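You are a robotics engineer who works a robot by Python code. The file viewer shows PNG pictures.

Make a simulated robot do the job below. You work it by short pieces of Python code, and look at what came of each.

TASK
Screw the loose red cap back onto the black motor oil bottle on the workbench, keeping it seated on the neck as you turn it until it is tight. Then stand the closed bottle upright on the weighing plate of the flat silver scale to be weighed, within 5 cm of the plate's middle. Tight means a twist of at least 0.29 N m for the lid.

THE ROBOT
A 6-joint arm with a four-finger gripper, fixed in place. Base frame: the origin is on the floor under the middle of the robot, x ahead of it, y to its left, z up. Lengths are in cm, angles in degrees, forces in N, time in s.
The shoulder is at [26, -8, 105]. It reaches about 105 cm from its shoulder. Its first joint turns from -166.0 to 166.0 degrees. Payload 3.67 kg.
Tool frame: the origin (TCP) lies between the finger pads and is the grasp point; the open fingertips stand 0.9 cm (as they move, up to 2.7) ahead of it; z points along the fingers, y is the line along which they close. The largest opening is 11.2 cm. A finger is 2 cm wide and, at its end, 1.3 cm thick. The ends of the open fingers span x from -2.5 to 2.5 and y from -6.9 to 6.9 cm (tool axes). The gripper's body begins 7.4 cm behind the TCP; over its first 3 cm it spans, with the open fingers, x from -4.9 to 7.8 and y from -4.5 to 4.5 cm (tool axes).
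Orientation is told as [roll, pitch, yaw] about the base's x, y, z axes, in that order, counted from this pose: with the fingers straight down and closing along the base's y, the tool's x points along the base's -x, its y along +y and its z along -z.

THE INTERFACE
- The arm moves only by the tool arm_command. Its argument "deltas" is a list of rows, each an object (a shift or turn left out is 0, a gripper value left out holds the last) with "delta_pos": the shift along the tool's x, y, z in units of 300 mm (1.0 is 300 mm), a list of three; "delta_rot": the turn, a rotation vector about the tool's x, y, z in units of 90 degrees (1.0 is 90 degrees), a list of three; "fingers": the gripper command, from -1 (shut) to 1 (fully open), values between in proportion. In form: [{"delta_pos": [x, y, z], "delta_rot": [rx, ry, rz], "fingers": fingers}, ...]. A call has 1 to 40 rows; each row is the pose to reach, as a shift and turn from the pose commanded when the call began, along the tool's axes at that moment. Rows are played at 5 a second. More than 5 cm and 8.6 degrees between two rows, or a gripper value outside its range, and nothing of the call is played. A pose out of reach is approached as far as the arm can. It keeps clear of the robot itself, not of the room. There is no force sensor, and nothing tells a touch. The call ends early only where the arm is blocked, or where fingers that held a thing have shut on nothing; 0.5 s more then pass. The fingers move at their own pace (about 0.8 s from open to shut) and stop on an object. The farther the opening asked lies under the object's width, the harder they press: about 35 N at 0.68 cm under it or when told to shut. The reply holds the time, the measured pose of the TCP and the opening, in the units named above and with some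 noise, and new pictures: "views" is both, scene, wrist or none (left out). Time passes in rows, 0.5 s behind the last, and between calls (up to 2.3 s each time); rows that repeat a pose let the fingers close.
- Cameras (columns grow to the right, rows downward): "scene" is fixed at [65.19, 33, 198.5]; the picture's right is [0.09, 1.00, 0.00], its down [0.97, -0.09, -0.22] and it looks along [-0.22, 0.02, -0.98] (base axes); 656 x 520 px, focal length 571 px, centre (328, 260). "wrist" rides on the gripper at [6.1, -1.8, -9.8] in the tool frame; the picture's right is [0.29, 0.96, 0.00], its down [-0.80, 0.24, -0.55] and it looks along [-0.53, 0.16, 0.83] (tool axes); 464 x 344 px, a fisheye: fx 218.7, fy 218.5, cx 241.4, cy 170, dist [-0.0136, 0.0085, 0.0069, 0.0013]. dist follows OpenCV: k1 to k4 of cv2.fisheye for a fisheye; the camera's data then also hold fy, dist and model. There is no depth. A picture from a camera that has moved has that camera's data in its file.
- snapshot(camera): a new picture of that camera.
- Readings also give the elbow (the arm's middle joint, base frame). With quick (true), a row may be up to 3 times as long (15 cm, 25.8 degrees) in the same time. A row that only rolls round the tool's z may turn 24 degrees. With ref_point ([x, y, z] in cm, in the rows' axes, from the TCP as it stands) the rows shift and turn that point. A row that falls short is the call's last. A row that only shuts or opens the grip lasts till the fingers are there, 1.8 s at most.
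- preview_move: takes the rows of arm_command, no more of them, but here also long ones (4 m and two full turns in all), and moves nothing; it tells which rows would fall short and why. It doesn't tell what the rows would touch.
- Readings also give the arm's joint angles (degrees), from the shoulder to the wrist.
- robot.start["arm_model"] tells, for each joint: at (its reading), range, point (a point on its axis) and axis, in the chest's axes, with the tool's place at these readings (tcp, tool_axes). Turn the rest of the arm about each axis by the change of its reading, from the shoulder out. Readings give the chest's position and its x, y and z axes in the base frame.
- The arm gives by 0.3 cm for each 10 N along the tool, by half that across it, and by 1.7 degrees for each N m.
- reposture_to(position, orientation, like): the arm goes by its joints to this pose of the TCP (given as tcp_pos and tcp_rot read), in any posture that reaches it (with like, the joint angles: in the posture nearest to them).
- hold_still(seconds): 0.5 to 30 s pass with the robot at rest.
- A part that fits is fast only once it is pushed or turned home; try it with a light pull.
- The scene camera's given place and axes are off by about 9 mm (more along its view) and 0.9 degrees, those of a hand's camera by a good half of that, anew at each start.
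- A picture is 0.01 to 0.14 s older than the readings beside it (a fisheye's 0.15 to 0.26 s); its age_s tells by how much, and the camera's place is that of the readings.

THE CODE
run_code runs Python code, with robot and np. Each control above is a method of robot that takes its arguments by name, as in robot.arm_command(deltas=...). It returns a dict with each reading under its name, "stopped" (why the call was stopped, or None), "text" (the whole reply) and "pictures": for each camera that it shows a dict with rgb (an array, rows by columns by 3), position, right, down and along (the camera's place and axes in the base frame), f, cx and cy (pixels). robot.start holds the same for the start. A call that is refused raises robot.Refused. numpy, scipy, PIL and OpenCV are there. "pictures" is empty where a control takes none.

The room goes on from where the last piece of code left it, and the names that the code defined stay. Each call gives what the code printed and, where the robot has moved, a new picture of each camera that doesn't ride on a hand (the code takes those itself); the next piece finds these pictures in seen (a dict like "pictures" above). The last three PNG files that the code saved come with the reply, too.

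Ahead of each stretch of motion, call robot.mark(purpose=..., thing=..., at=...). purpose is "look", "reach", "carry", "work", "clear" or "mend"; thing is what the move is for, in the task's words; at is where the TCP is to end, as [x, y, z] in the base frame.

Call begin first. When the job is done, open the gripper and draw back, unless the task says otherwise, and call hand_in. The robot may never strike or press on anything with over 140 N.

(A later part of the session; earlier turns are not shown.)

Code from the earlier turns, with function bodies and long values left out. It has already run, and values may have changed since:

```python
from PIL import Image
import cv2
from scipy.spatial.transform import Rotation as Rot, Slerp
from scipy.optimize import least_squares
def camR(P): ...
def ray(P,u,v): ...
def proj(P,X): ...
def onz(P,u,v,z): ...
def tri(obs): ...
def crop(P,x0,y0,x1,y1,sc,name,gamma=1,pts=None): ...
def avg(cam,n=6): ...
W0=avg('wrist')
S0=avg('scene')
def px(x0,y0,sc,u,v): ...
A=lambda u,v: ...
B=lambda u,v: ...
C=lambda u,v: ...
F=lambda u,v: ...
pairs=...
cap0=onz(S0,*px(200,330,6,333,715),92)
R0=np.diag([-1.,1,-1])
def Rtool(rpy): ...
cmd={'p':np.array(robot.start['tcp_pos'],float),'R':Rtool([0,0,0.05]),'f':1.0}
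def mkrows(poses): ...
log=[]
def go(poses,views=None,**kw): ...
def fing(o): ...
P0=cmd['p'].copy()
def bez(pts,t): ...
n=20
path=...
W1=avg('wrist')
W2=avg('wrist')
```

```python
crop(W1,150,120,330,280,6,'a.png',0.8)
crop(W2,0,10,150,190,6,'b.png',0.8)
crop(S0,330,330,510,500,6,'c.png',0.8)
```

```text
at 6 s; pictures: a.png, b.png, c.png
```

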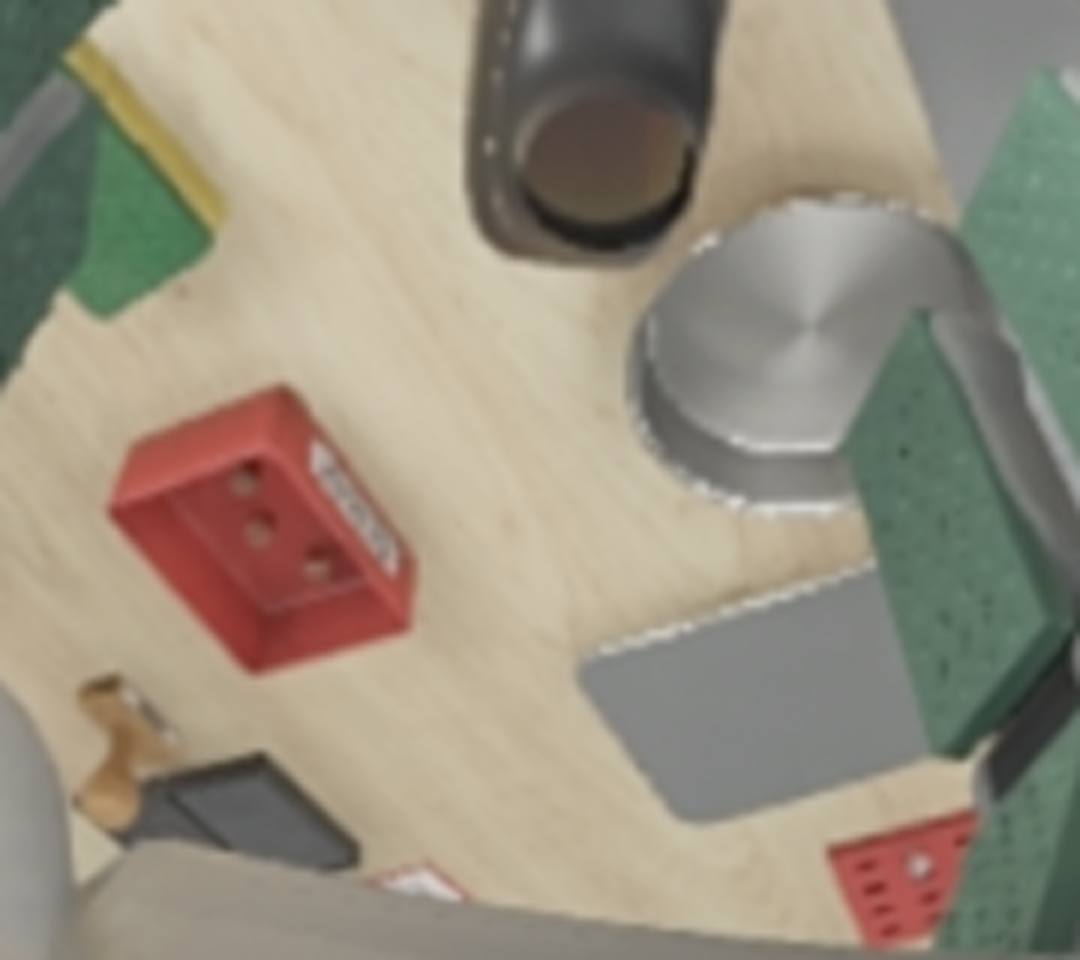

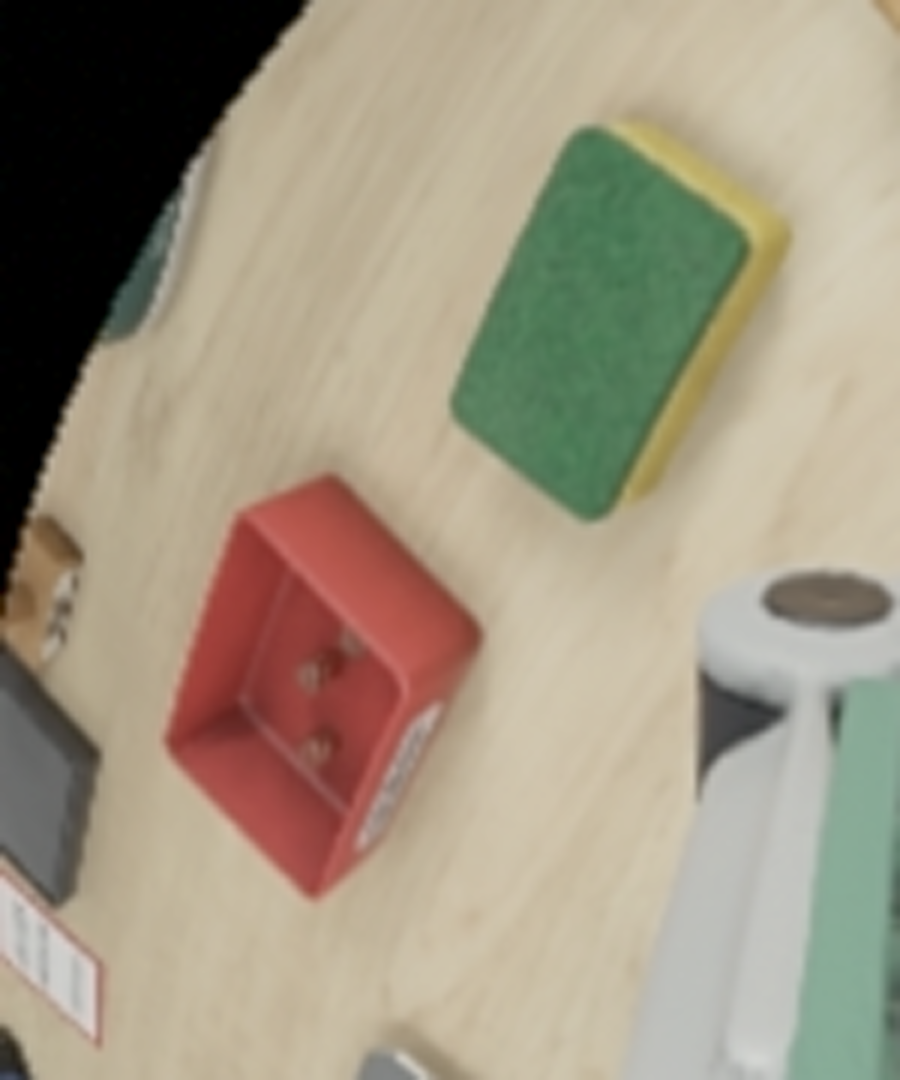

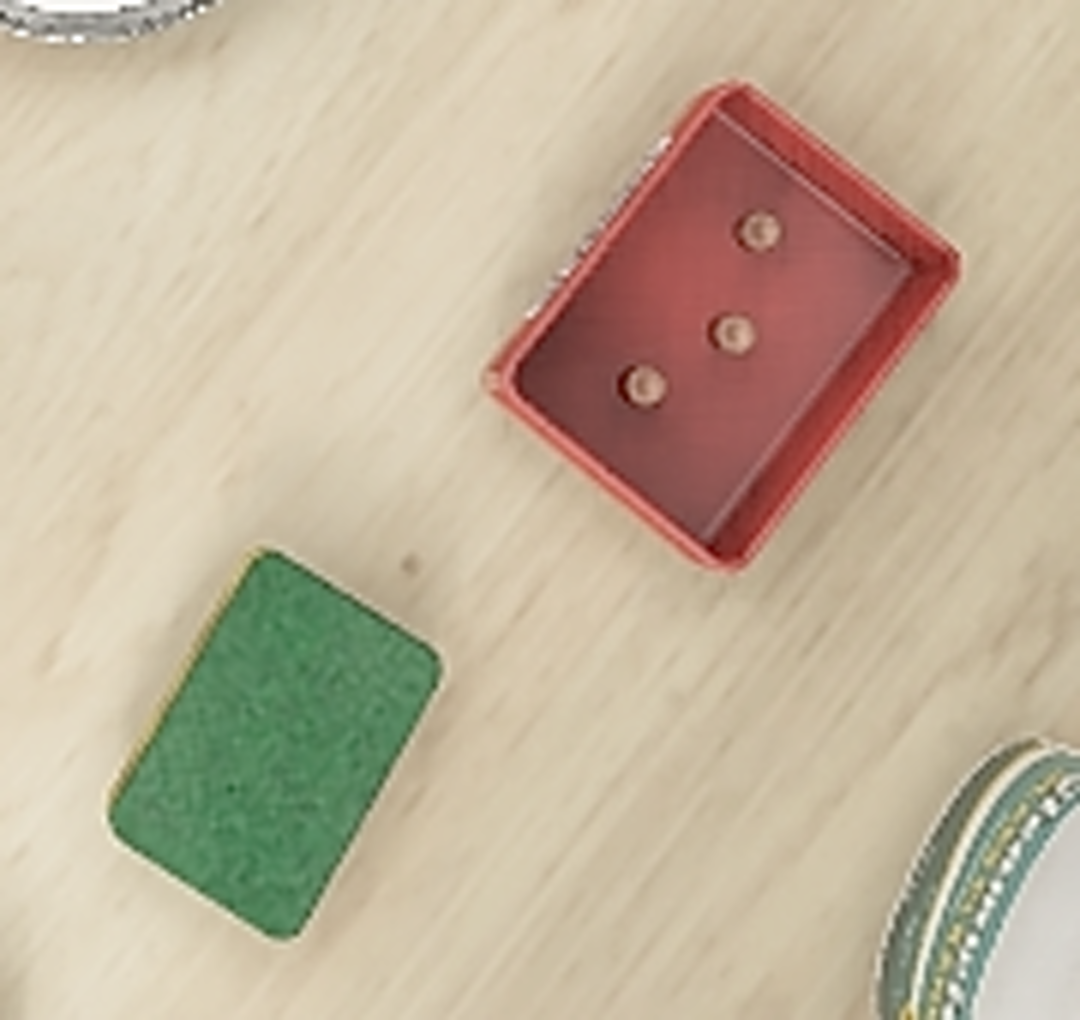

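```python
cams={'S':S0,'0':W0,'1':W1,'2':W2}
obs={k:{'S':s,'0':w} for k,(s,w) in pairs.items() if k!='neck'}
a1=lambda u,v:px(150,0,6,u,v); a1b=lambda u,v:px(150,120,6,u,v)
b2=lambda u,v:px(200,0,6,u,v); b2b=lambda u,v:px(0,10,6,u,v); c2=lambda u,v:px(130,170,9,u,v)
cs=lambda u,v:px(330,330,6,u,v); cs0=lambda u,v:px(200,330,6,u,v); G=lambda u,v:px(0,0,2.5,u,v)
obs['allen_end'].update({'1':a1(395,148),'2':b2(469,494)})
obs['allen_short'].update({'1':a1(114,51),'2':b2(556,134)})
obs['allen_corner'].update({'2':b2(652,210)})
obs['sp1'].update({'S':cs(287,940),'2':b2b(584,126)})
obs['sp2'].update({'S':cs(443,663),'2':b2b(451,412),'1':a1b(104,319)})
obs['sp3'].update({'S':cs(265,549),'2':b2b(594,521),'1':a1b(214,240)})
obs['sp4'].update({'S':cs(111,820),'2':b2b(750,240)})
obs['knot']={'S':cs(410,564),'1':a1b(183,291),'0':A(968,473)}
obs['knot2']={'S':cs0(637,520),'1':a1(362,655)}
obs['scr1']={'S':cs(759,231),'1':a1b(316,567),'2':b2b(314,752)}
obs['scr2']={'S':cs(733,334),'1':a1b(257,534),'2':b2b(311,679)}
obs['scr3']={'S':cs(644,386),'1':a1b(242,484)}
obs['box1']={'S':cs(961,262),'1':a1b(255,674),'2':b2b(166,746)}
obs['box2']={'S':cs(730,572),'1':a1b(109,510),'2':b2b(240,514)}
obs['box3']={'S':cs(737,82),'1':a1b(411,628),'2':b2b(315,901)}
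obs['cloth']={'0':A(275,760),'1':G(200,76),'2':b2(989,192)}
obs['tag2'].update({'1':a1b(425,861),'2':b2b(103,964)})
obs['tag1'].update({'2':b2b(100,1047)})
obs['red1'].update({'1':a1b(829,853)})
obs['dish']={'0':F(577,267),'1':a1b(810,328)}
flat={'knot':0,'knot2':0,'yel1':0,'yel2':0,'tag1':0.05,'tag2':0.05,'allen_end':0.2,'allen_short':0.2,'allen_corner':0.2}
circ={'neck':{'S':[cs0(355,322),cs0(500,322),cs0(427,250),cs0(427,395),cs0(376,373),cs0(478,372)],
 '0':[A(437,606),A(553,613),A(495,572),A(497,648)],
 '1':[a1(612,971),a1(698,880),a1(515,885),a1(540,942),a1(675,943),a1(605,802)],
 '2':[c2(240,474),c2(320,484),c2(390,530),c2(425,600),c2(405,648),c2(340,665),c2(265,650),c2(190,485)]}}
circ0={'neck':[63.4,24.9,111,1.8]}
def corr(P,e):
    Q=dict(P);R=camR(P);U,_,Vt=np.linalg.svd(R);R=U@Vt
    Q['position']=P['position']+R@e[:3];R2=R@Rot.from_rotvec(np.radians(e[3:6])).as_matrix()
    Q['right'],Q['down'],Q['along']=R2.T;return Q
def BA(verbose=True,sp=0.04,sr=0.06):
    names=list(obs);wk=[k for k in cams if k!='S'];cn=list(circ)
    X0=np.array([tri([(cams[c],*uv) for c,uv in obs[k].items()])[0] for k in names])
    x0=np.r_[np.zeros(12),90,np.zeros(6*len(wk)),np.ravel([circ0[k] for k in cn]),X0.ravel()]
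    i1=13+6*len(wk);i2=i1+4*len(cn)
    def unpack(x):
        cc={'S':corr(cams['S'],x[:6])}
        for i,k in enumerate(wk): cc[k]=corr(cams[k],x[6:12]+x[13+6*i:19+6*i])
        return cc,x[i1:i2].reshape(-1,4),x[i2:].reshape(-1,3)
    def res(x):
        cc,ci,X=unpack(x)
        r=[x[:3]/[.6,.6,1.],x[3:6]/.6,x[6:9]/.35,x[9:12]/.35,(x[13:i1].reshape(-1,6)/np.array([sp]*3+[sr]*3)).ravel()]
        for k,Xk in zip(names,X):
            for c,uv in obs[k].items(): r.append((proj(cc[c],Xk)[0]-uv)/0.4)
            if k in flat: r.append([(Xk[2]-x[12]-flat[k])/0.05])
        for k,q in zip(cn,ci):
            for c,L in circ[k].items():
                for uv in L:
                    Y=onz(cc[c],*uv,q[2]);a=np.arctan2(Y[1]-q[1],Y[0]-q[0])+np.array([0,.01])
                    pp=proj(cc[c],np.stack([q[0]+q[3]*np.cos(a),q[1]+q[3]*np.sin(a),[q[2]]*2],1))
                    t=pp[1]-pp[0];t/=np.linalg.norm(t);d=np.array(uv)-pp[0]
                    r.append([(t[0]*d[1]-t[1]*d[0])/0.5])
        return np.concatenate(r)
    s=least_squares(res,x0,loss='soft_l1',f_scale=1.5)
    cc,ci,X=unpack(s.x);sd=np.sqrt(np.diag(np.linalg.inv(s.jac.T@s.jac)))
    print('scene',s.x[:6].round(2),'wrist',s.x[6:12].round(2),sd[6:12].round(2),'table',s.x[12].round(2),sd[12].round(2),'rms',np.sqrt(np.mean(s.fun**2)))
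    print(s.x[13:i1].reshape(-1,6).round(2))
    for i,k in enumerate(cn): print(k,ci[i].round(2),sd[i1+4*i:i1+4*i+4].round(2))
    if verbose:
        for k,Xk in zip(names,X): print(k,Xk.round(2),{c:float(np.linalg.norm(proj(cc[c],Xk)[0]-uv).round(1)) for c,uv in obs[k].items()})
    return s.x,cc,dict(zip(cn,ci)),dict(zip(names,X))
xs,cc,CI,XX=BA()
print('cap',tri([(cc['S'],*cs0(333,717)),(cc['1'],*a1(308,362)),(cc['2'],*b2(182,472))]))
```

```text
scene [-0.21 -0.78 -0.31 -0.28  0.82 -0.27] wrist [ 0.01  0.13  0.19 -0.18  0.2  -0.44] [0.09 0.23 0.3  0.11 0.14 0.21] table 89.78 0.46 rms 7.832279637690184
[[ 0.01 -0.02  0.02  0.01  0.01 -0.05]
 [-0.02  0.   -0.01 -0.    0.1  -0.07]
 [ 0.01  0.02 -0.01 -0.01 -0.13  0.69]]
neck [ 63.37  25.65 110.96   1.71] [0.07 0.06 0.39 0.03]
allen_end [74.31 13.12 89.97] {'S': 0.2, '0': 0.1, '1': 0.4, '2': 0.7}
allen_corner [82.83  9.63 89.98] {'S': 0.5, '0': 1.0, '2': 0.4}
allen_short [84.15 12.28 89.98] {'S': 0.4, '0': 0.7, '1': 0.5, '2': 0.9}
tare [34.95 48.6  91.81] {'S': 0.1, '0': 0.1}
zero [30.49 53.28 91.86] {'S': 0.1, '0': 0.1}
logo [43.39 65.12 91.76] {'S': 0.1, '0': 0.2}
red1 [28.45 73.64 90.79] {'S': 0.3, '0': 0.9, '1': 0.2}
red2 [19.28 84.11 91.17] {'S': 0.1, '0': 0.2}
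red3 [11.29 77.34 90.83] {'S': 0.1, '0': 0.1}
yel1 [24.45 91.59 89.79] {'S': 0.1, '0': 0.3}
yel2 [ 35.05 102.41  89.78] {'S': 0.1, '0': 0.2}
tag1 [45.   88.18 89.84] {'S': 0.1, '0': 0.3, '2': 0.4}
tag2 [50.65 83.61 89.81] {'S': 0.2, '0': 0.4, '1': 1.2, '2': 0.4}
sp1 [82.44 41.49 92.9 ] {'S': 0.1, '0': 0.2, '2': 0.1}
sp2 [75.15 46.91 92.93] {'S': 0.3, '0': 0.6, '2': 0.1, '1': 0.2}
sp3 [71.55 42.05 92.77] {'S': 0.5, '0': 0.4, '2': 0.7, '1': 0.5}
sp4 [78.82 36.68 92.57] {'S': 0.7, '0': 0.5, '2': 0.4}
knot [72.56 46.69 89.8 ] {'S': 0.2, '1': 0.3, '0': 0.7}
knot2 [69.7  29.93 89.79] {'S': 0.4, '1': 0.5}
scr1 [63.54 58.42 91.44] {'S': 0.1, '1': 0.6, '2': 0.5}
scr2 [66.54 57.11 91.73] {'S': 0.2, '1': 0.7, '2': 0.7}
scr3 [67.88 54.16 91.99] {'S': 0.3, '1': 0.5}
box1 [65.04 63.74 94.2 ] {'S': 0.0, '1': 0.3, '2': 0.2}
box2 [73.22 55.47 94.51] {'S': 0.4, '1': 0.1, '2': 0.3}
box3 [59.07 57.71 94.26] {'S': 0.2, '1': 0.2, '2': 0.6}
cloth [ 81.13  16.43 118.17] {'0': 45.4, '1': 0.6, '2': 0.3}
dish [48.52 38.84 91.15] {'0': 0.1, '1': 0.1}
cap (array([74.38996758, 20.48540288, 91.57335951]), [0.05, 0.01, 0.07])
at 6 s; pictures: none, as the robot has not moved
```

```python
obs['cloth']['0']=F(262,405)
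xs,cc,CI,XX=BA()
print('cap',tri([(cc['S'],*cs0(333,717)),(cc['1'],*a1(308,362)),(cc['2'],*b2(182,472))]))
ims=[]
for W in (W0,W1,W2):
    a=cv2.resize(W['rgb'][70:190,100:220],None,fx=4,fy=4,interpolation=cv2.INTER_CUBIC)
    b=cv2.resize(W['rgb'][110:230,270:390],None,fx=4,fy=4,interpolation=cv2.INTER_CUBIC)
    ims.append(np.vstack([a,b]))
Image.fromarray(np.hstack(ims)).save('a.png')
ims=[cv2.resize(x,None,fx=12,fy=12,interpolation=cv2.INTER_CUBIC) for x in (S0['rgb'][429:469,236:276],W1['rgb'][40:80,182:222],W2['rgb'][58:98,210:250])]
Image.fromarray(np.hstack(ims)).save('b.png')
```

```text
scene [-0.09 -1.24 -0.52 -0.48  0.75 -0.36] wrist [ 0.11  0.07  0.2  -0.12  0.17 -0.57] [0.1  0.23 0.3  0.11 0.14 0.21] table 89.53 0.45 rms 14.789055650978808
[[ 0.01 -0.02  0.02  0.03  0.02 -0.06]
 [-0.02  0.   -0.02 -0.03  0.07 -0.06]
 [ 0.01  0.02 -0.   -0.01 -0.09  0.73]]
neck [ 63.28  25.64 110.79   1.73] [0.07 0.06 0.38 0.02]
allen_end [74.38 13.04 89.71] {'S': 0.2, '0': 0.3, '1': 0.5, '2': 0.6}
allen_corner [82.96  9.53 89.73] {'S': 0.5, '0': 0.6, '2': 0.4}
allen_short [84.27 12.2  89.73] {'S': 0.4, '0': 0.5, '1': 0.5, '2': 0.7}
tare [34.8  48.62 91.67] {'S': 0.1, '0': 0.1}
zero [30.33 53.29 91.71] {'S': 0.1, '0': 0.1}
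logo [43.22 65.23 91.52] {'S': 0.1, '0': 0.2}
red1 [28.23 73.74 90.53] {'S': 0.2, '0': 0.9, '1': 0.2}
red2 [19.02 84.2  90.92] {'S': 0.1, '0': 0.1}
red3 [11.05 77.38 90.62] {'S': 0.1, '0': 0.1}
yel1 [24.19 91.72 89.53] {'S': 0.1, '0': 0.3}
yel2 [ 34.8  102.61  89.52] {'S': 0.1, '0': 0.2}
tag1 [44.8  88.38 89.59] {'S': 0.1, '0': 0.2, '2': 0.3}
tag2 [50.48 83.81 89.56] {'S': 0.2, '0': 0.5, '1': 1.3, '2': 0.2}
sp1 [82.51 41.61 92.61] {'S': 0.2, '0': 0.3, '2': 0.0}
sp2 [75.15 47.04 92.67] {'S': 0.3, '0': 0.5, '2': 0.1, '1': 0.2}
sp3 [71.54 42.14 92.5 ] {'S': 0.5, '0': 0.2, '2': 0.7, '1': 0.5}
sp4 [78.87 36.77 92.26] {'S': 0.6, '0': 0.6, '2': 0.4}
knot [72.55 46.8  89.54] {'S': 0.2, '1': 0.3, '0': 0.6}
knot2 [69.7  29.94 89.53] {'S': 0.3, '1': 0.5}
scr1 [63.46 58.56 91.21] {'S': 0.1, '1': 0.6, '2': 0.5}
scr2 [66.48 57.25 91.49] {'S': 0.2, '1': 0.7, '2': 0.7}
scr3 [67.83 54.29 91.74] {'S': 0.3, '1': 0.5}
box1 [64.95 63.91 93.99] {'S': 0.0, '1': 0.3, '2': 0.2}
box2 [73.19 55.62 94.29] {'S': 0.3, '1': 0.1, '2': 0.3}
box3 [58.96 57.83 94.04] {'S': 0.2, '1': 0.2, '2': 0.5}
cloth [ 81.21  16.27 118.03] {'0': 86.4, '1': 2.0, '2': 0.2}
dish [48.41 38.88 90.92] {'0': 0.3, '1': 0.3}
cap (array([74.43301968, 20.43764475, 91.2804561 ]), [0.04, 0.02, 0.04])
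at 6 s; pictures: a.png, b.png
```

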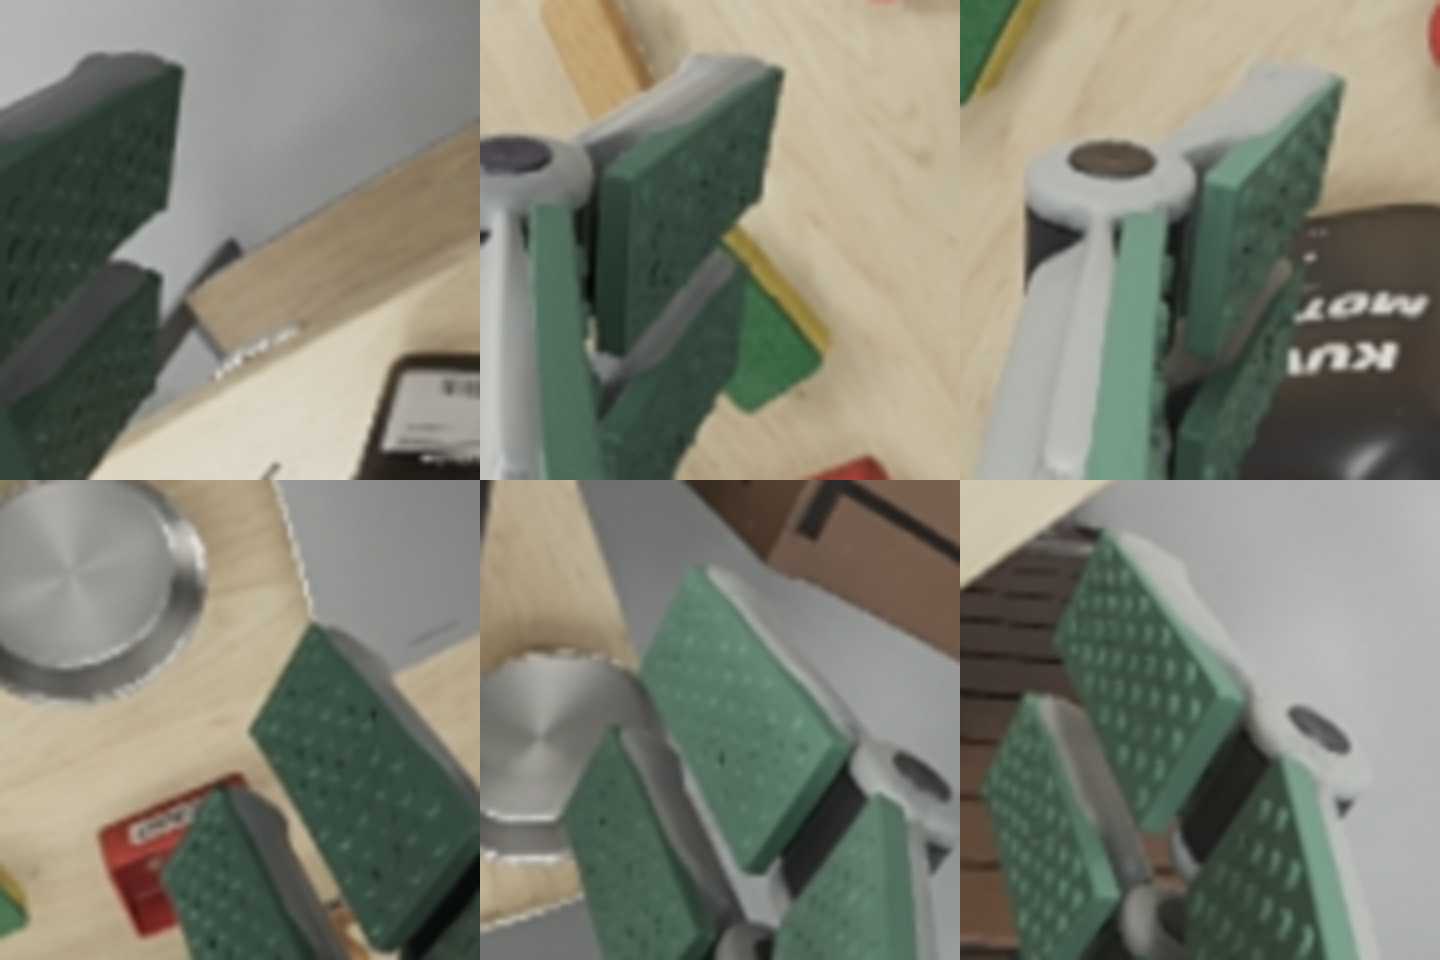

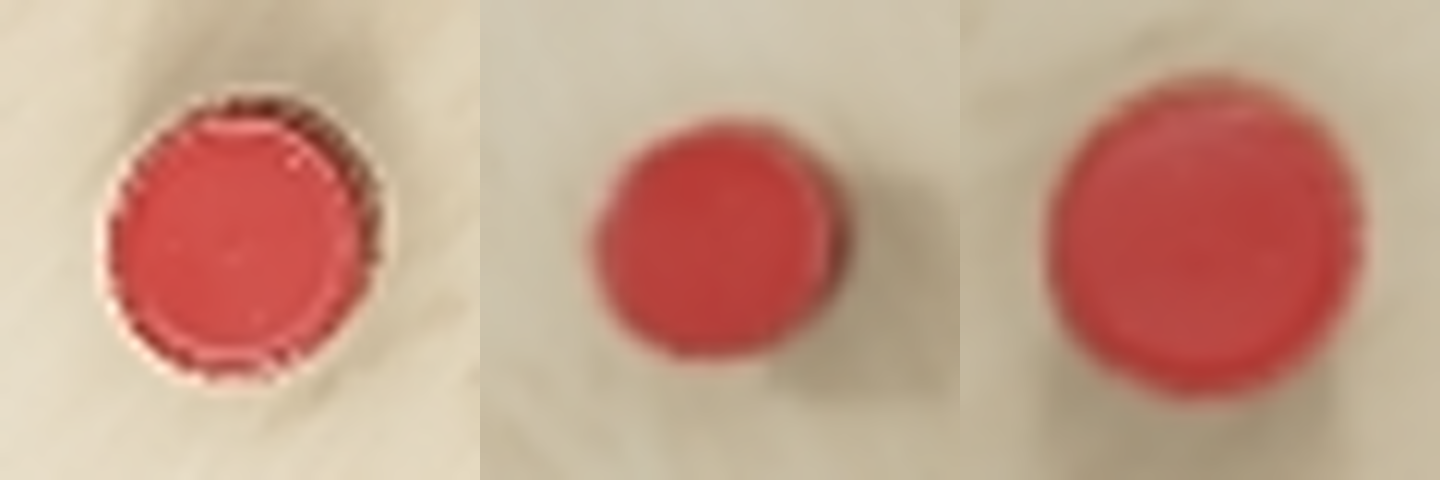

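```python
obs['cloth']={'0':A(275,760),'1':G(200,76)}
obs['cloth2']={'0':F(262,405),'2':b2(989,192)}
Mr=R0.T@camR(W0);U,_,Vt=np.linalg.svd(Mr);Mr=U@Vt;Mp=np.array([6.1,-1.8,-9.8])
WT=dict(W0);WT['position']=Mp;WT['right'],WT['down'],WT['along']=Mr.T
def tcp_of(W):
    R=camR(W)@Mr.T;U,_,Vt=np.linalg.svd(R);R=U@Vt
    return W['position']-R@Mp,Rot.from_matrix(R@R0).as_euler('xyz',degrees=True)
for W in (W0,W1,W2): print([a.round(2) for a in tcp_of(W)])
xs,cc,CI,XX=BA(False)
L=lambda i,u,v:px(100,70,4,u-480*i,v); Rr=lambda i,u,v:px(270,110,4,u-480*i,v-480)
fc=[(0,-1,0,L(0,184,67)),(0,-1,1,L(0,168,208)),(0,-1,2,L(0,162,278)),(0,-1,3,L(0,157,388)),
(0,1,0,Rr(0,312,622)),(0,1,1,Rr(0,249,732)),(0,1,2,Rr(0,213,789)),(0,1,3,Rr(0,162,872)),
(1,-1,0,L(1,784,68)),(1,-1,1,L(1,761,200)),(1,-1,2,L(1,748,268)),
(1,1,0,Rr(1,694,565)),(1,1,1,Rr(1,640,672)),(1,1,2,Rr(1,611,727)),(1,1,3,Rr(1,561,817)),
(2,-1,0,L(2,1346,79)),(2,-1,1,L(2,1320,205)),
(2,1,0,Rr(2,1104,530)),(2,1,1,Rr(2,1053,640)),(2,1,2,Rr(2,1027,695)),(2,1,3,Rr(2,982,787))]
ops=[11.2,8.58,6.48]
Wc=corr(WT,xs[6:12])
for i,s,j,uv in fc:
    o,d=ray(Wc,*uv);xx=[2.5,.5,-.5,-2.5][j]
    print(i,s,j,(o+d*(xx-o[0])/d[0]).round(2),(o+d*(s*ops[i]/2-o[1])/d[1]).round(2))
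```

```text
[array([ 37.7 ,  23.74, 128.72]), array([ 0.,  0., -0.])]
[array([ 66.47,  20.53, 123.64]), array([ 1.000e-01, -2.000e-02,  9.303e+01])]
[array([ 74.04,  19.03, 114.09]), array([ 1.5000e-01, -2.3000e-01,  1.6921e+02])]
scene [-0.1  -1.17 -0.32 -0.47  0.78 -0.14] wrist [ 0.19  0.18  0.25 -0.08  0.06 -0.37] [0.11 0.24 0.32 0.1  0.14 0.21] table 89.69 0.47 rms 1.1289318818040874
[[ 0.01 -0.03  0.02  0.03  0.02 -0.05]
 [-0.03  0.01  0.01 -0.01  0.08 -0.06]
 [ 0.02  0.03 -0.03 -0.03 -0.13  0.66]]
neck [ 63.24  25.63 110.87   1.74] [0.07 0.06 0.4  0.02]
0 -1 0 [ 2.5  -5.81  1.21] [ 2.67 -5.6   0.67]
0 -1 1 [ 0.5  -5.72  1.01] [ 0.66 -5.6   0.7 ]
0 -1 2 [-0.5  -5.64  0.8 ] [-0.44 -5.6   0.69]
0 -1 3 [-2.5  -5.66  0.86] [-2.39 -5.6   0.72]
0 1 0 [2.5  6.31 1.38] [2.81 5.6  0.38]
0 1 1 [0.5  6.11 1.1 ] [0.86 5.6  0.38]
0 1 2 [-0.5   5.86  0.77] [-0.28  5.6   0.41]
0 1 3 [-2.5   6.01  0.94] [-2.04  5.6   0.36]
1 -1 0 [ 2.5  -4.43  2.39] [ 2.66 -4.29  1.81]
1 -1 1 [ 0.5  -4.35  2.15] [ 0.61 -4.29  1.9 ]
1 -1 2 [-0.5  -4.31  1.83] [-0.45 -4.29  1.75]
1 1 0 [2.5  4.83 2.38] [2.78 4.29 1.36]
1 1 1 [0.5  4.77 2.26] [0.91 4.29 1.36]
1 1 2 [-0.5   4.63  2.01] [-0.15  4.29  1.36]
1 1 3 [-2.5   4.61  1.98] [-2.07  4.29  1.38]
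2 -1 0 [ 2.5  -3.28  2.83] [ 2.58 -3.24  2.53]
2 -1 1 [ 0.5  -3.22  2.68] [ 0.44 -3.24  2.82]
2 1 0 [2.5 3.7 2.9] [2.8  3.24 1.79]
2 1 1 [0.5  3.61 2.7 ] [0.89 3.24 1.8 ]
2 1 2 [-0.5   3.53  2.48] [-0.14  3.24  1.79]
2 1 3 [-2.5   3.52  2.45] [-2.04  3.24  1.78]
at 6 s; pictures: none, as the robot has not moved
```

```python
def BA(verbose=True,sp=0.06,sr=0.15,useF=True,ff=0.001):
    names=list(obs);wk=[k for k in cams if k!='S'];cn=list(circ)
    X0=np.array([tri([(cams[c],*uv) for c,uv in obs[k].items()])[0] for k in names])
    nf=2*len(ops)+4
    x0=np.r_[np.zeros(12),90,np.zeros(6*len(wk)),np.ravel([circ0[k] for k in cn]),X0.ravel(),np.ones(len(ops))*2,np.zeros(len(ops)),2.5,.5,0,0]
    i1=13+6*len(wk);i2=i1+4*len(cn)
    def fs(P,e):
        P['f']=P['f']*(1+e)
        if 'fy' in P:P['fy']=P['fy']*(1+e)
        return P
    def unpack(x):
        cc={'S':fs(corr(cams['S'],x[:6]),x[-2])}
        for i,k in enumerate(wk): cc[k]=fs(corr(cams[k],x[6:12]+x[13+6*i:19+6*i]),x[-1])
        return cc,x[i1:i2].reshape(-1,4),x[i2:-nf].reshape(-1,3)
    rob=lambda e:np.sign(e)*np.sqrt(2*2.25*(np.sqrt(1+np.asarray(e)**2/2.25)-1))
    def res(x):
        cc,ci,X=unpack(x);g=x[-nf:];no=len(ops)
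        r=[x[:3]/[.6,.6,1.],x[3:6]/.6,x[6:9]/.35,x[9:12]/.35,(x[13:i1].reshape(-1,6)/np.array([sp]*3+[sr]*3)).ravel()]
        r+=[[(g[0]-.9)/.12],(g[1:no]-2)/1,g[no:2*no]/.1,(g[-4:-2]-[2.5,.5])/.05,g[-2:]/ff]
        if useF:
            Wc=fs(corr(WT,x[6:12]),x[-1])
            for i,s,j,uv in fc:
                r.append(rob((proj(Wc,[[g[-4],g[-3],-g[-3],-g[-4]][j],s*(ops[i]/2+g[no+i]),g[i]])[0]-uv)/1.0))
        for k,Xk in zip(names,X):
            for c,uv in obs[k].items(): r.append(rob((proj(cc[c],Xk)[0]-uv)/0.4))
            if k in flat: r.append([(Xk[2]-x[12]-flat[k])/0.05])
        for k,q in zip(cn,ci):
            for c,L in circ[k].items():
                for uv in L:
                    Y=onz(cc[c],*uv,q[2]);a=np.arctan2(Y[1]-q[1],Y[0]-q[0])+np.array([0,.01])
                    pp=proj(cc[c],np.stack([q[0]+q[3]*np.cos(a),q[1]+q[3]*np.sin(a),[q[2]]*2],1))
                    t=pp[1]-pp[0];t/=np.linalg.norm(t);d=np.array(uv)-pp[0]
                    r.append(rob(np.array([(t[0]*d[1]-t[1]*d[0])/0.5])))
        return np.concatenate(r)
    s=least_squares(res,x0)
    cc,ci,X=unpack(s.x);sd=np.sqrt(np.diag(np.linalg.inv(s.jac.T@s.jac)))
    print('scene',s.x[:6].round(2),'wrist',s.x[6:12].round(2),sd[6:12].round(2),'table',s.x[12].round(2),sd[12].round(2),'rms',np.sqrt(np.mean(s.fun**2)))
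    print(s.x[13:i1].reshape(-1,6).round(2));print('fing',s.x[-nf:].round(3))
    for i,k in enumerate(cn): print(k,ci[i].round(2),sd[i1+4*i:i1+4*i+4].round(2))
    if verbose:
        for k,Xk in zip(names,X): print(k,Xk.round(2),{c:float(np.linalg.norm(proj(cc[c],Xk)[0]-uv).round(1)) for c,uv in obs[k].items()})
    return s.x,cc,dict(zip(cn,ci)),dict(zip(names,X))
np.set_printoptions(suppress=True,linewidth=150)
obs['cap']={'S':px(236,429,12,236,246),'1':px(182,40,12,712-480,243),'2':px(210,58,12,1202-960,245)}
BA(False,ff=0.02)
xs,cc,CI,XX=BA()
```

```text
scene [-0.21 -0.54  0.87 -0.12  0.85 -0.29] wrist [-0.01  0.17  0.6  -0.14  0.21 -0.21] [0.03 0.07 0.14 0.12 0.13 0.11] table 89.76 0.23 rms 0.6924873334415118
[[ 0.03 -0.04  0.03  0.12  0.11 -0.29]
 [-0.04  0.01  0.01 -0.03  0.27 -0.23]
 [ 0.05  0.03 -0.04 -0.09 -0.26  0.44]]
fing [ 0.841  1.896  2.37   0.05   0.049  0.031  2.494  0.541 -0.009 -0.003]
neck [ 63.25  25.71 110.83   1.72] [0.07 0.06 0.15 0.02]
scene [-0.18 -0.6   0.36 -0.18  0.82 -0.27] wrist [-0.    0.16  0.58 -0.15  0.19 -0.21] [0.03 0.07 0.14 0.12 0.12 0.11] table 89.79 0.22 rms 0.6950106465121884
[[ 0.03 -0.04  0.04  0.11  0.12 -0.29]
 [-0.03  0.01  0.01 -0.02  0.29 -0.22]
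 [ 0.04  0.03 -0.04 -0.1  -0.3   0.44]]
fing [ 0.85   1.904  2.376  0.043  0.044  0.027  2.492  0.54  -0.    -0.   ]
neck [ 63.25  25.71 110.81   1.72] [0.07 0.06 0.15 0.02]
allen_end [74.07 13.28 89.97] {'S': 0.2, '0': 0.2, '1': 0.4, '2': 0.6}
allen_corner [82.52  9.79 89.99] {'S': 0.7, '0': 0.7, '2': 0.4}
allen_short [83.84 12.44 89.99] {'S': 0.3, '0': 0.4, '1': 0.3, '2': 0.6}
tare [34.98 48.53 91.84] {'S': 0.0, '0': 0.0}
zero [30.55 53.18 91.87] {'S': 0.0, '0': 0.0}
logo [43.36 64.96 91.74] {'S': 0.1, '0': 0.1}
red1 [28.49 73.44 90.8 ] {'S': 0.3, '0': 0.8, '1': 0.2}
red2 [19.37 83.85 91.18] {'S': 0.1, '0': 0.2}
red3 [11.43 77.13 90.85] {'S': 0.1, '0': 0.2}
yel1 [24.5  91.29 89.8 ] {'S': 0.1, '0': 0.3}
yel2 [ 35.05 102.04  89.79] {'S': 0.1, '0': 0.2}
tag1 [44.96 87.9  89.85] {'S': 0.1, '0': 0.2, '2': 0.3}
tag2 [50.58 83.34 89.82] {'S': 0.2, '0': 0.5, '1': 1.1, '2': 0.1}
sp1 [82.19 41.48 92.75] {'S': 0.1, '0': 0.3, '2': 0.1}
sp2 [74.92 46.87 92.83] {'S': 0.3, '0': 0.5, '2': 0.1, '1': 0.3}
sp3 [71.34 42.03 92.68] {'S': 0.4, '0': 0.3, '2': 0.7, '1': 0.4}
sp4 [78.58 36.7  92.4 ] {'S': 0.6, '0': 0.6, '2': 0.4}
knot [72.33 46.63 89.8 ] {'S': 0.2, '1': 0.3, '0': 0.7}
knot2 [69.49 29.99 89.8 ] {'S': 0.4, '1': 0.5}
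scr1 [63.38 58.3  91.41] {'S': 0.1, '1': 0.4, '2': 0.5}
scr2 [66.36 57.   91.69] {'S': 0.2, '1': 0.6, '2': 0.6}
scr3 [67.69 54.07 91.91] {'S': 0.2, '1': 0.4}
box1 [64.87 63.59 94.17] {'S': 0.0, '1': 0.2, '2': 0.1}
box2 [73.   55.37 94.43] {'S': 0.4, '1': 0.2, '2': 0.2}
box3 [58.93 57.59 94.23] {'S': 0.2, '1': 0.1, '2': 0.5}
cloth [103.26  19.73  90.66] {'0': 0.4, '1': 0.2}
dish [48.46 38.83 91.19] {'0': 0.1, '1': 0.1}
cloth2 [85.54  0.61 90.06] {'0': 0.4, '2': 0.2}
cap [74.18 20.6  91.42] {'S': 0.2, '1': 0.1, '2': 0.2}
at 6 s; pictures: none, as the robot has not moved
```

```python
for z in (136,139,142,145): print(z,(onz(cc['S'],*F(408,388),z)-[37.7,23.74,128.72]).round(1),(onz(cc['S'],*F(466,386),z)-[37.7,23.74,128.72]).round(1))
outl=[(230,335),(240,400),(262,455),(290,472),(350,467),(450,437),(560,403),(640,365),(668,320),(610,180)]
for p in outl:
    Y=onz(cc['S'],*cs0(*p),104);print(Y.round(1),(Rtool([0,0,169]).T@(Y-[74.18,20.6,92.75])).round(1))
crop(S0,140,90,300,220,6,'a.png',0.8)
```

```text
136 [ 4.1 -2.1  7.3] [4.2 1.2 7.3]
139 [ 5.2 -1.6 10.3] [ 5.3  1.6 10.3]
142 [ 6.3 -1.  13.3] [ 6.4  2.  13.3]
145 [ 7.4 -0.5 16.3] [ 7.5  2.3 16.3]
[ 63.   19.9 104. ] [-10.8   2.8 -11.2]
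[ 64.7  20.  104. ] [ -9.2   2.4 -11.2]
[ 66.2  20.5 104. ] [ -7.8   1.6 -11.2]
[ 66.7  21.2 104. ] [ -7.5   0.8 -11.2]
[ 66.7  22.8 104. ] [ -7.7  -0.8 -11.2]
[ 66.2  25.5 104. ] [ -8.8  -3.3 -11.2]
[ 65.6  28.5 104. ] [ -9.9  -6.1 -11.2]
[ 64.8  30.7 104. ] [-11.1  -8.2 -11.2]
[ 63.7  31.6 104. ] [-12.4  -8.8 -11.2]
[ 59.9  30.3 104. ] [-15.9  -6.8 -11.2]
at 6 s; pictures: a.png
```

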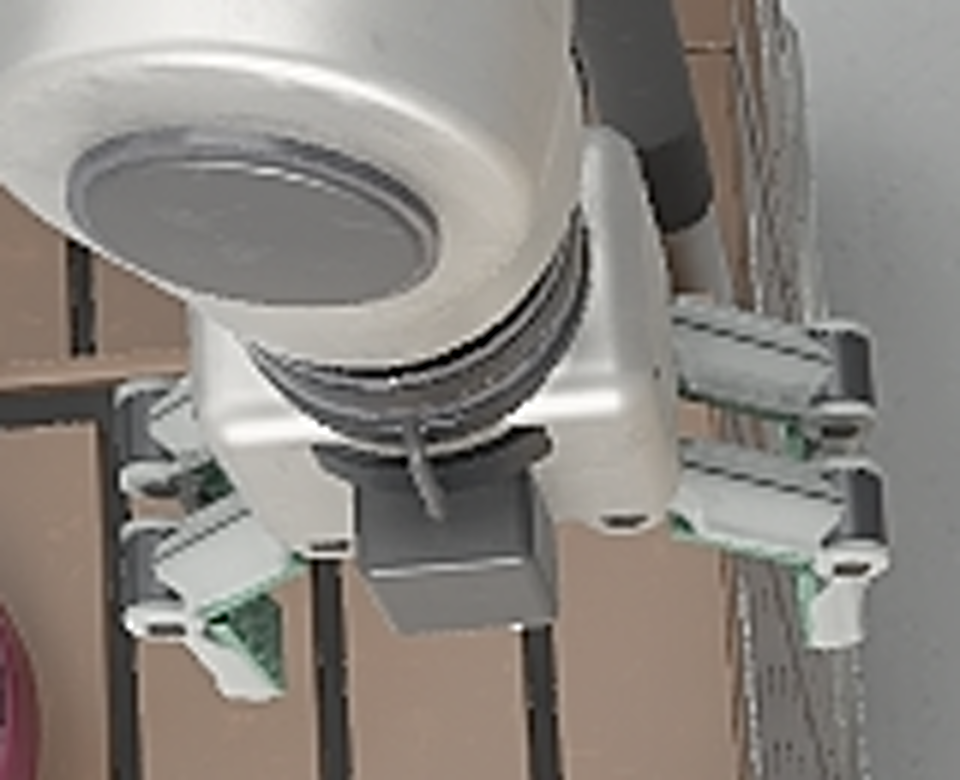

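```python
cmd['p']=cmd['p']+np.array([-0.11,0.09,0.04])
def line(p1,yaw0,yaw1,n,f1=None,ease=True,rp=(0,0)):
    p0=cmd['p'].copy();f0=cmd['f'];out=[]
    for t in np.arange(1,n+1)/n:
        s=(0.5*t+0.5*t*t*(3-2*t)) if ease else t
        out.append((p0+(np.array(p1)-p0)*s,Rtool([rp[0],rp[1],yaw0+(yaw1-yaw0)*s]),None if f1 is None else f0+(f1-f0)*s))
    return out
r=go(line([74.28,20.7,96.5],169,169,7))
W3=avg('wrist');print(tcp_of(W3))
crop(W3,0,0,464,344,2.5,'a.png',0.8)
crop(W3,180,70,310,190,8,'b.png',0.8)
```

```text
clock: 7.7
tcp_pos: [74.18, 20.59, 96.62]
tcp_rot: [0.2, -0.3, 169.0]
opening: 6.45
joint angles: [-37.8, 28.0, 0.0, 100.1, 0.0, 52.2, -131.2]
elbow: [44.36, 6.2, 140.62]
joints allow a turn about the tool's z of: [300.0, -40.0]
chest position: [26.14, 0.12, 104.81]
chest axes: [[1.0, 0.0, -0.0015], [0.0, 1.0, -0.0005], [0.0015, 0.0005, 1.0]]
stopped None cmd [74.28 20.7  96.5 ] [  0.   0. 169.]
(array([74.03862709, 20.68786454, 96.58432109]), array([  0.2810176 ,  -0.2375497 , 168.90765422]))
at 8 s; pictures: scene, a.png, b.png
```

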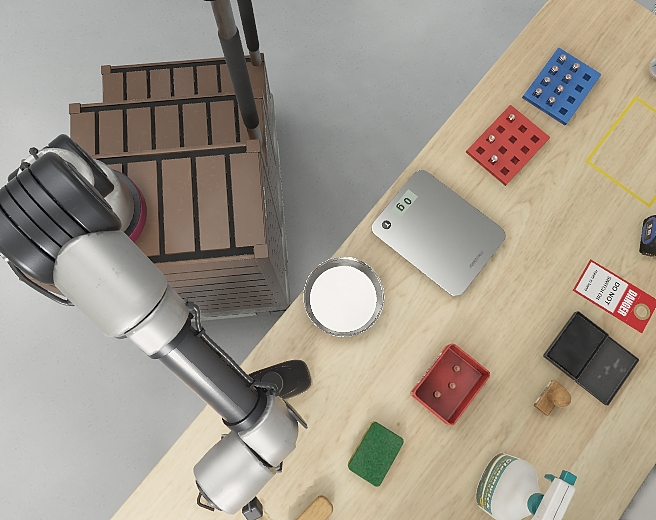

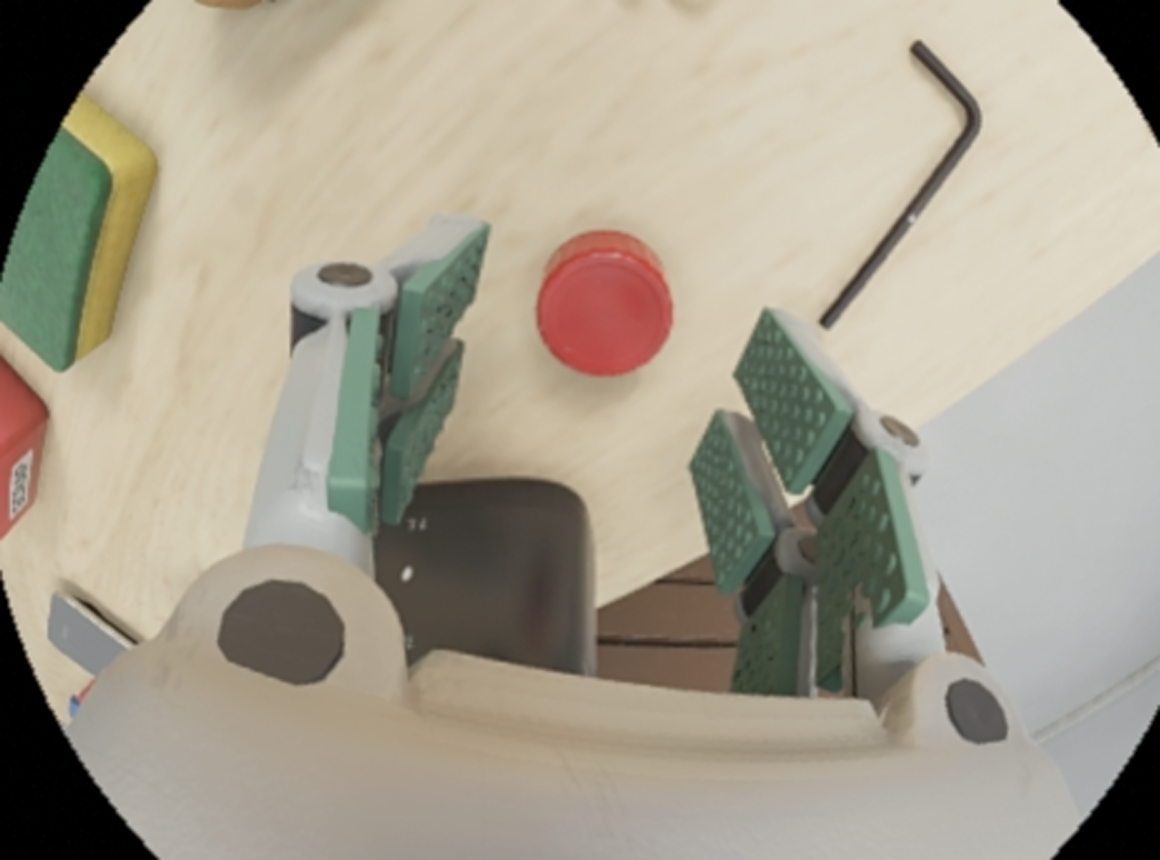

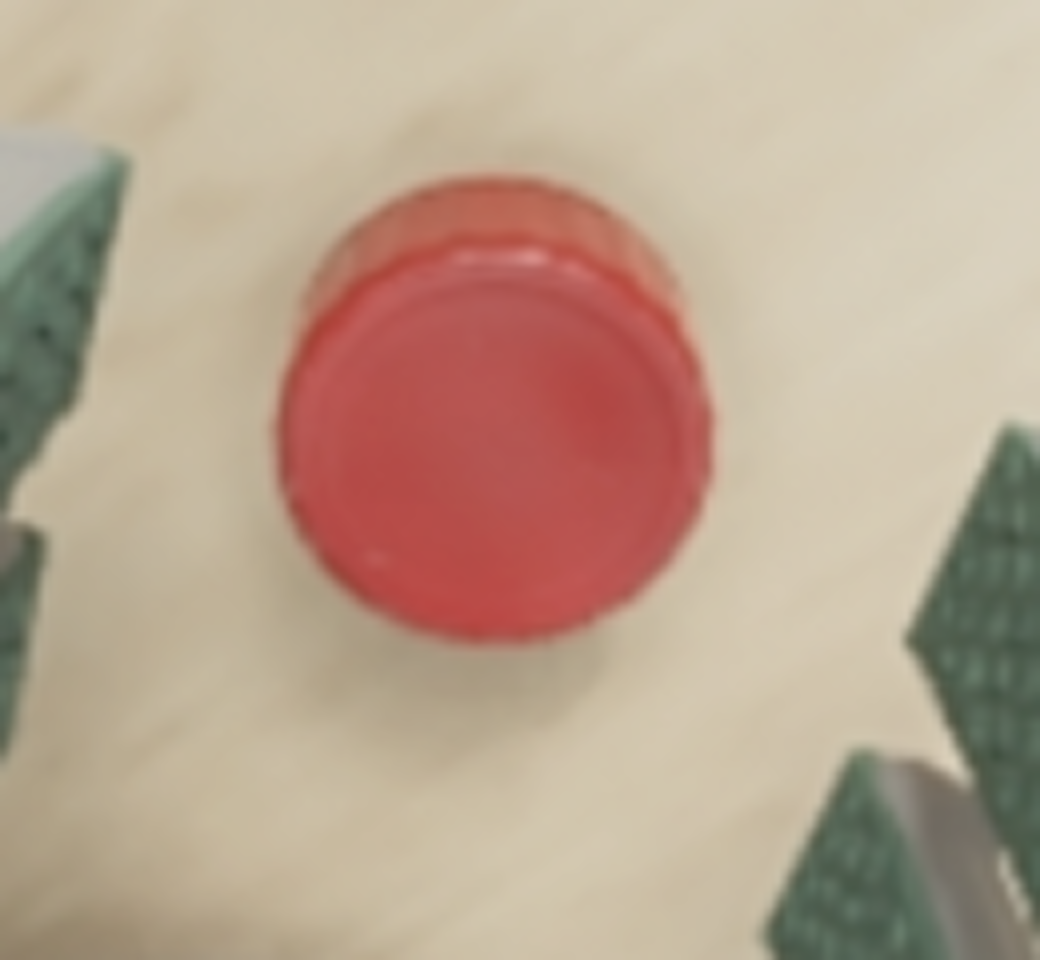

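```python
cams['3']=W3
b3=lambda u,v:px(180,70,8,u,v)
obs['allen_end']['3']=G(824,325);obs['allen_short']['3']=G(916,45);obs['allen_corner']['3']=G(974,116)
obs['sp4']['3']=G(111,175);obs['sp3']['3']=G(61,372)
obs['cap']['3']=b3(496,447)
circ['captop']={'3':[b3(277,430),b3(714,435),b3(497,646),b3(340,585),b3(650,588),b3(497,238),b3(350,290),b3(645,292)]}
circ0['captop']=[74.2,20.6,91.4,1.95]
circ['captop']['S']=[px(236,429,12,*p) for p in [(107,246),(236,380),(143,338)]]
circ['captop']['2']=[px(210,58,12,p[0]-960,p[1]) for p in [(1043,245),(1365,240),(1202,402)]]
xs,cc,CI,XX=BA(False);print(XX['cap'])
q=CI['captop']
for z in (89.5,89.8,90.1):
    print(z,[np.linalg.norm(onz(cc['3'],*b3(*p),z)[:2]-q[:2]).round(2) for p in [(497,174),(400,198),(590,196),(330,258),(660,255)]])
```

```text
scene [-0.19 -0.49  0.47 -0.16  0.83 -0.18] wrist [-0.01  0.16  0.63 -0.18  0.2  -0.23] [0.03 0.07 0.13 0.11 0.12 0.11] table 89.93 0.16 rms 0.7120017669353774
[[ 0.03 -0.03  0.04  0.07  0.09 -0.2 ]
 [-0.04  0.   -0.01 -0.    0.22 -0.18]
 [ 0.07  0.05 -0.06 -0.13 -0.4   0.56]
 [-0.03 -0.    0.04  0.02  0.18 -0.28]]
fing [ 0.843  1.89   2.359  0.018  0.024  0.011  2.481  0.538 -0.    -0.   ]
neck [ 63.29  25.71 110.86   1.71] [0.06 0.05 0.14 0.02]
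captop [74.11 20.58 91.79  1.92] [0.09 0.05 0.22 0.03]
[74.15686884 20.58742506 91.79905334]
89.5 [np.float64(1.94), np.float64(1.93), np.float64(1.95), np.float64(1.94), np.float64(1.96)]
89.8 [np.float64(2.01), np.float64(1.99), np.float64(2.0), np.float64(1.96), np.float64(1.98)]
90.1 [np.float64(2.08), np.float64(2.05), np.float64(2.06), np.float64(2.0), np.float64(2.01)]
at 8 s; pictures: none, as the robot has not moved
```

```python
ps=line([74.32,20.63,92.77],169,169,4,f1=fing(5.2))
ps+=[(ps[-1][0],ps[-1][1],-1.0)]
r=go(ps)
W4=avg('wrist');print(tcp_of(W4))
crop(W4,0,0,464,344,2.5,'a.png',0.8)
crop(W4,170,80,320,220,7,'b.png',0.8)
```

```text
clock: 9.8
tcp_pos: [74.22, 20.62, 92.82]
tcp_rot: [0.2, -0.2, 169.0]
opening: 3.8
joint angles: [-37.8, 31.0, 0.0, 101.8, 0.0, 47.3, -131.2]
elbow: [46.17, 7.59, 139.26]
joints allow a turn about the tool's z of: [300.0, -40.0]
chest position: [26.14, 0.12, 104.81]
chest axes: [[1.0, 0.0, -0.0015], [0.0, 1.0, -0.0005], [0.0015, 0.0005, 1.0]]
stopped None cmd [74.32 20.63 92.77] [  0.   0. 169.]
(array([74.20858384, 20.66913313, 92.80284148]), array([ -0.01454236,  -0.1246872 , 169.03952217]))
at 10 s; pictures: scene, a.png, b.png
```

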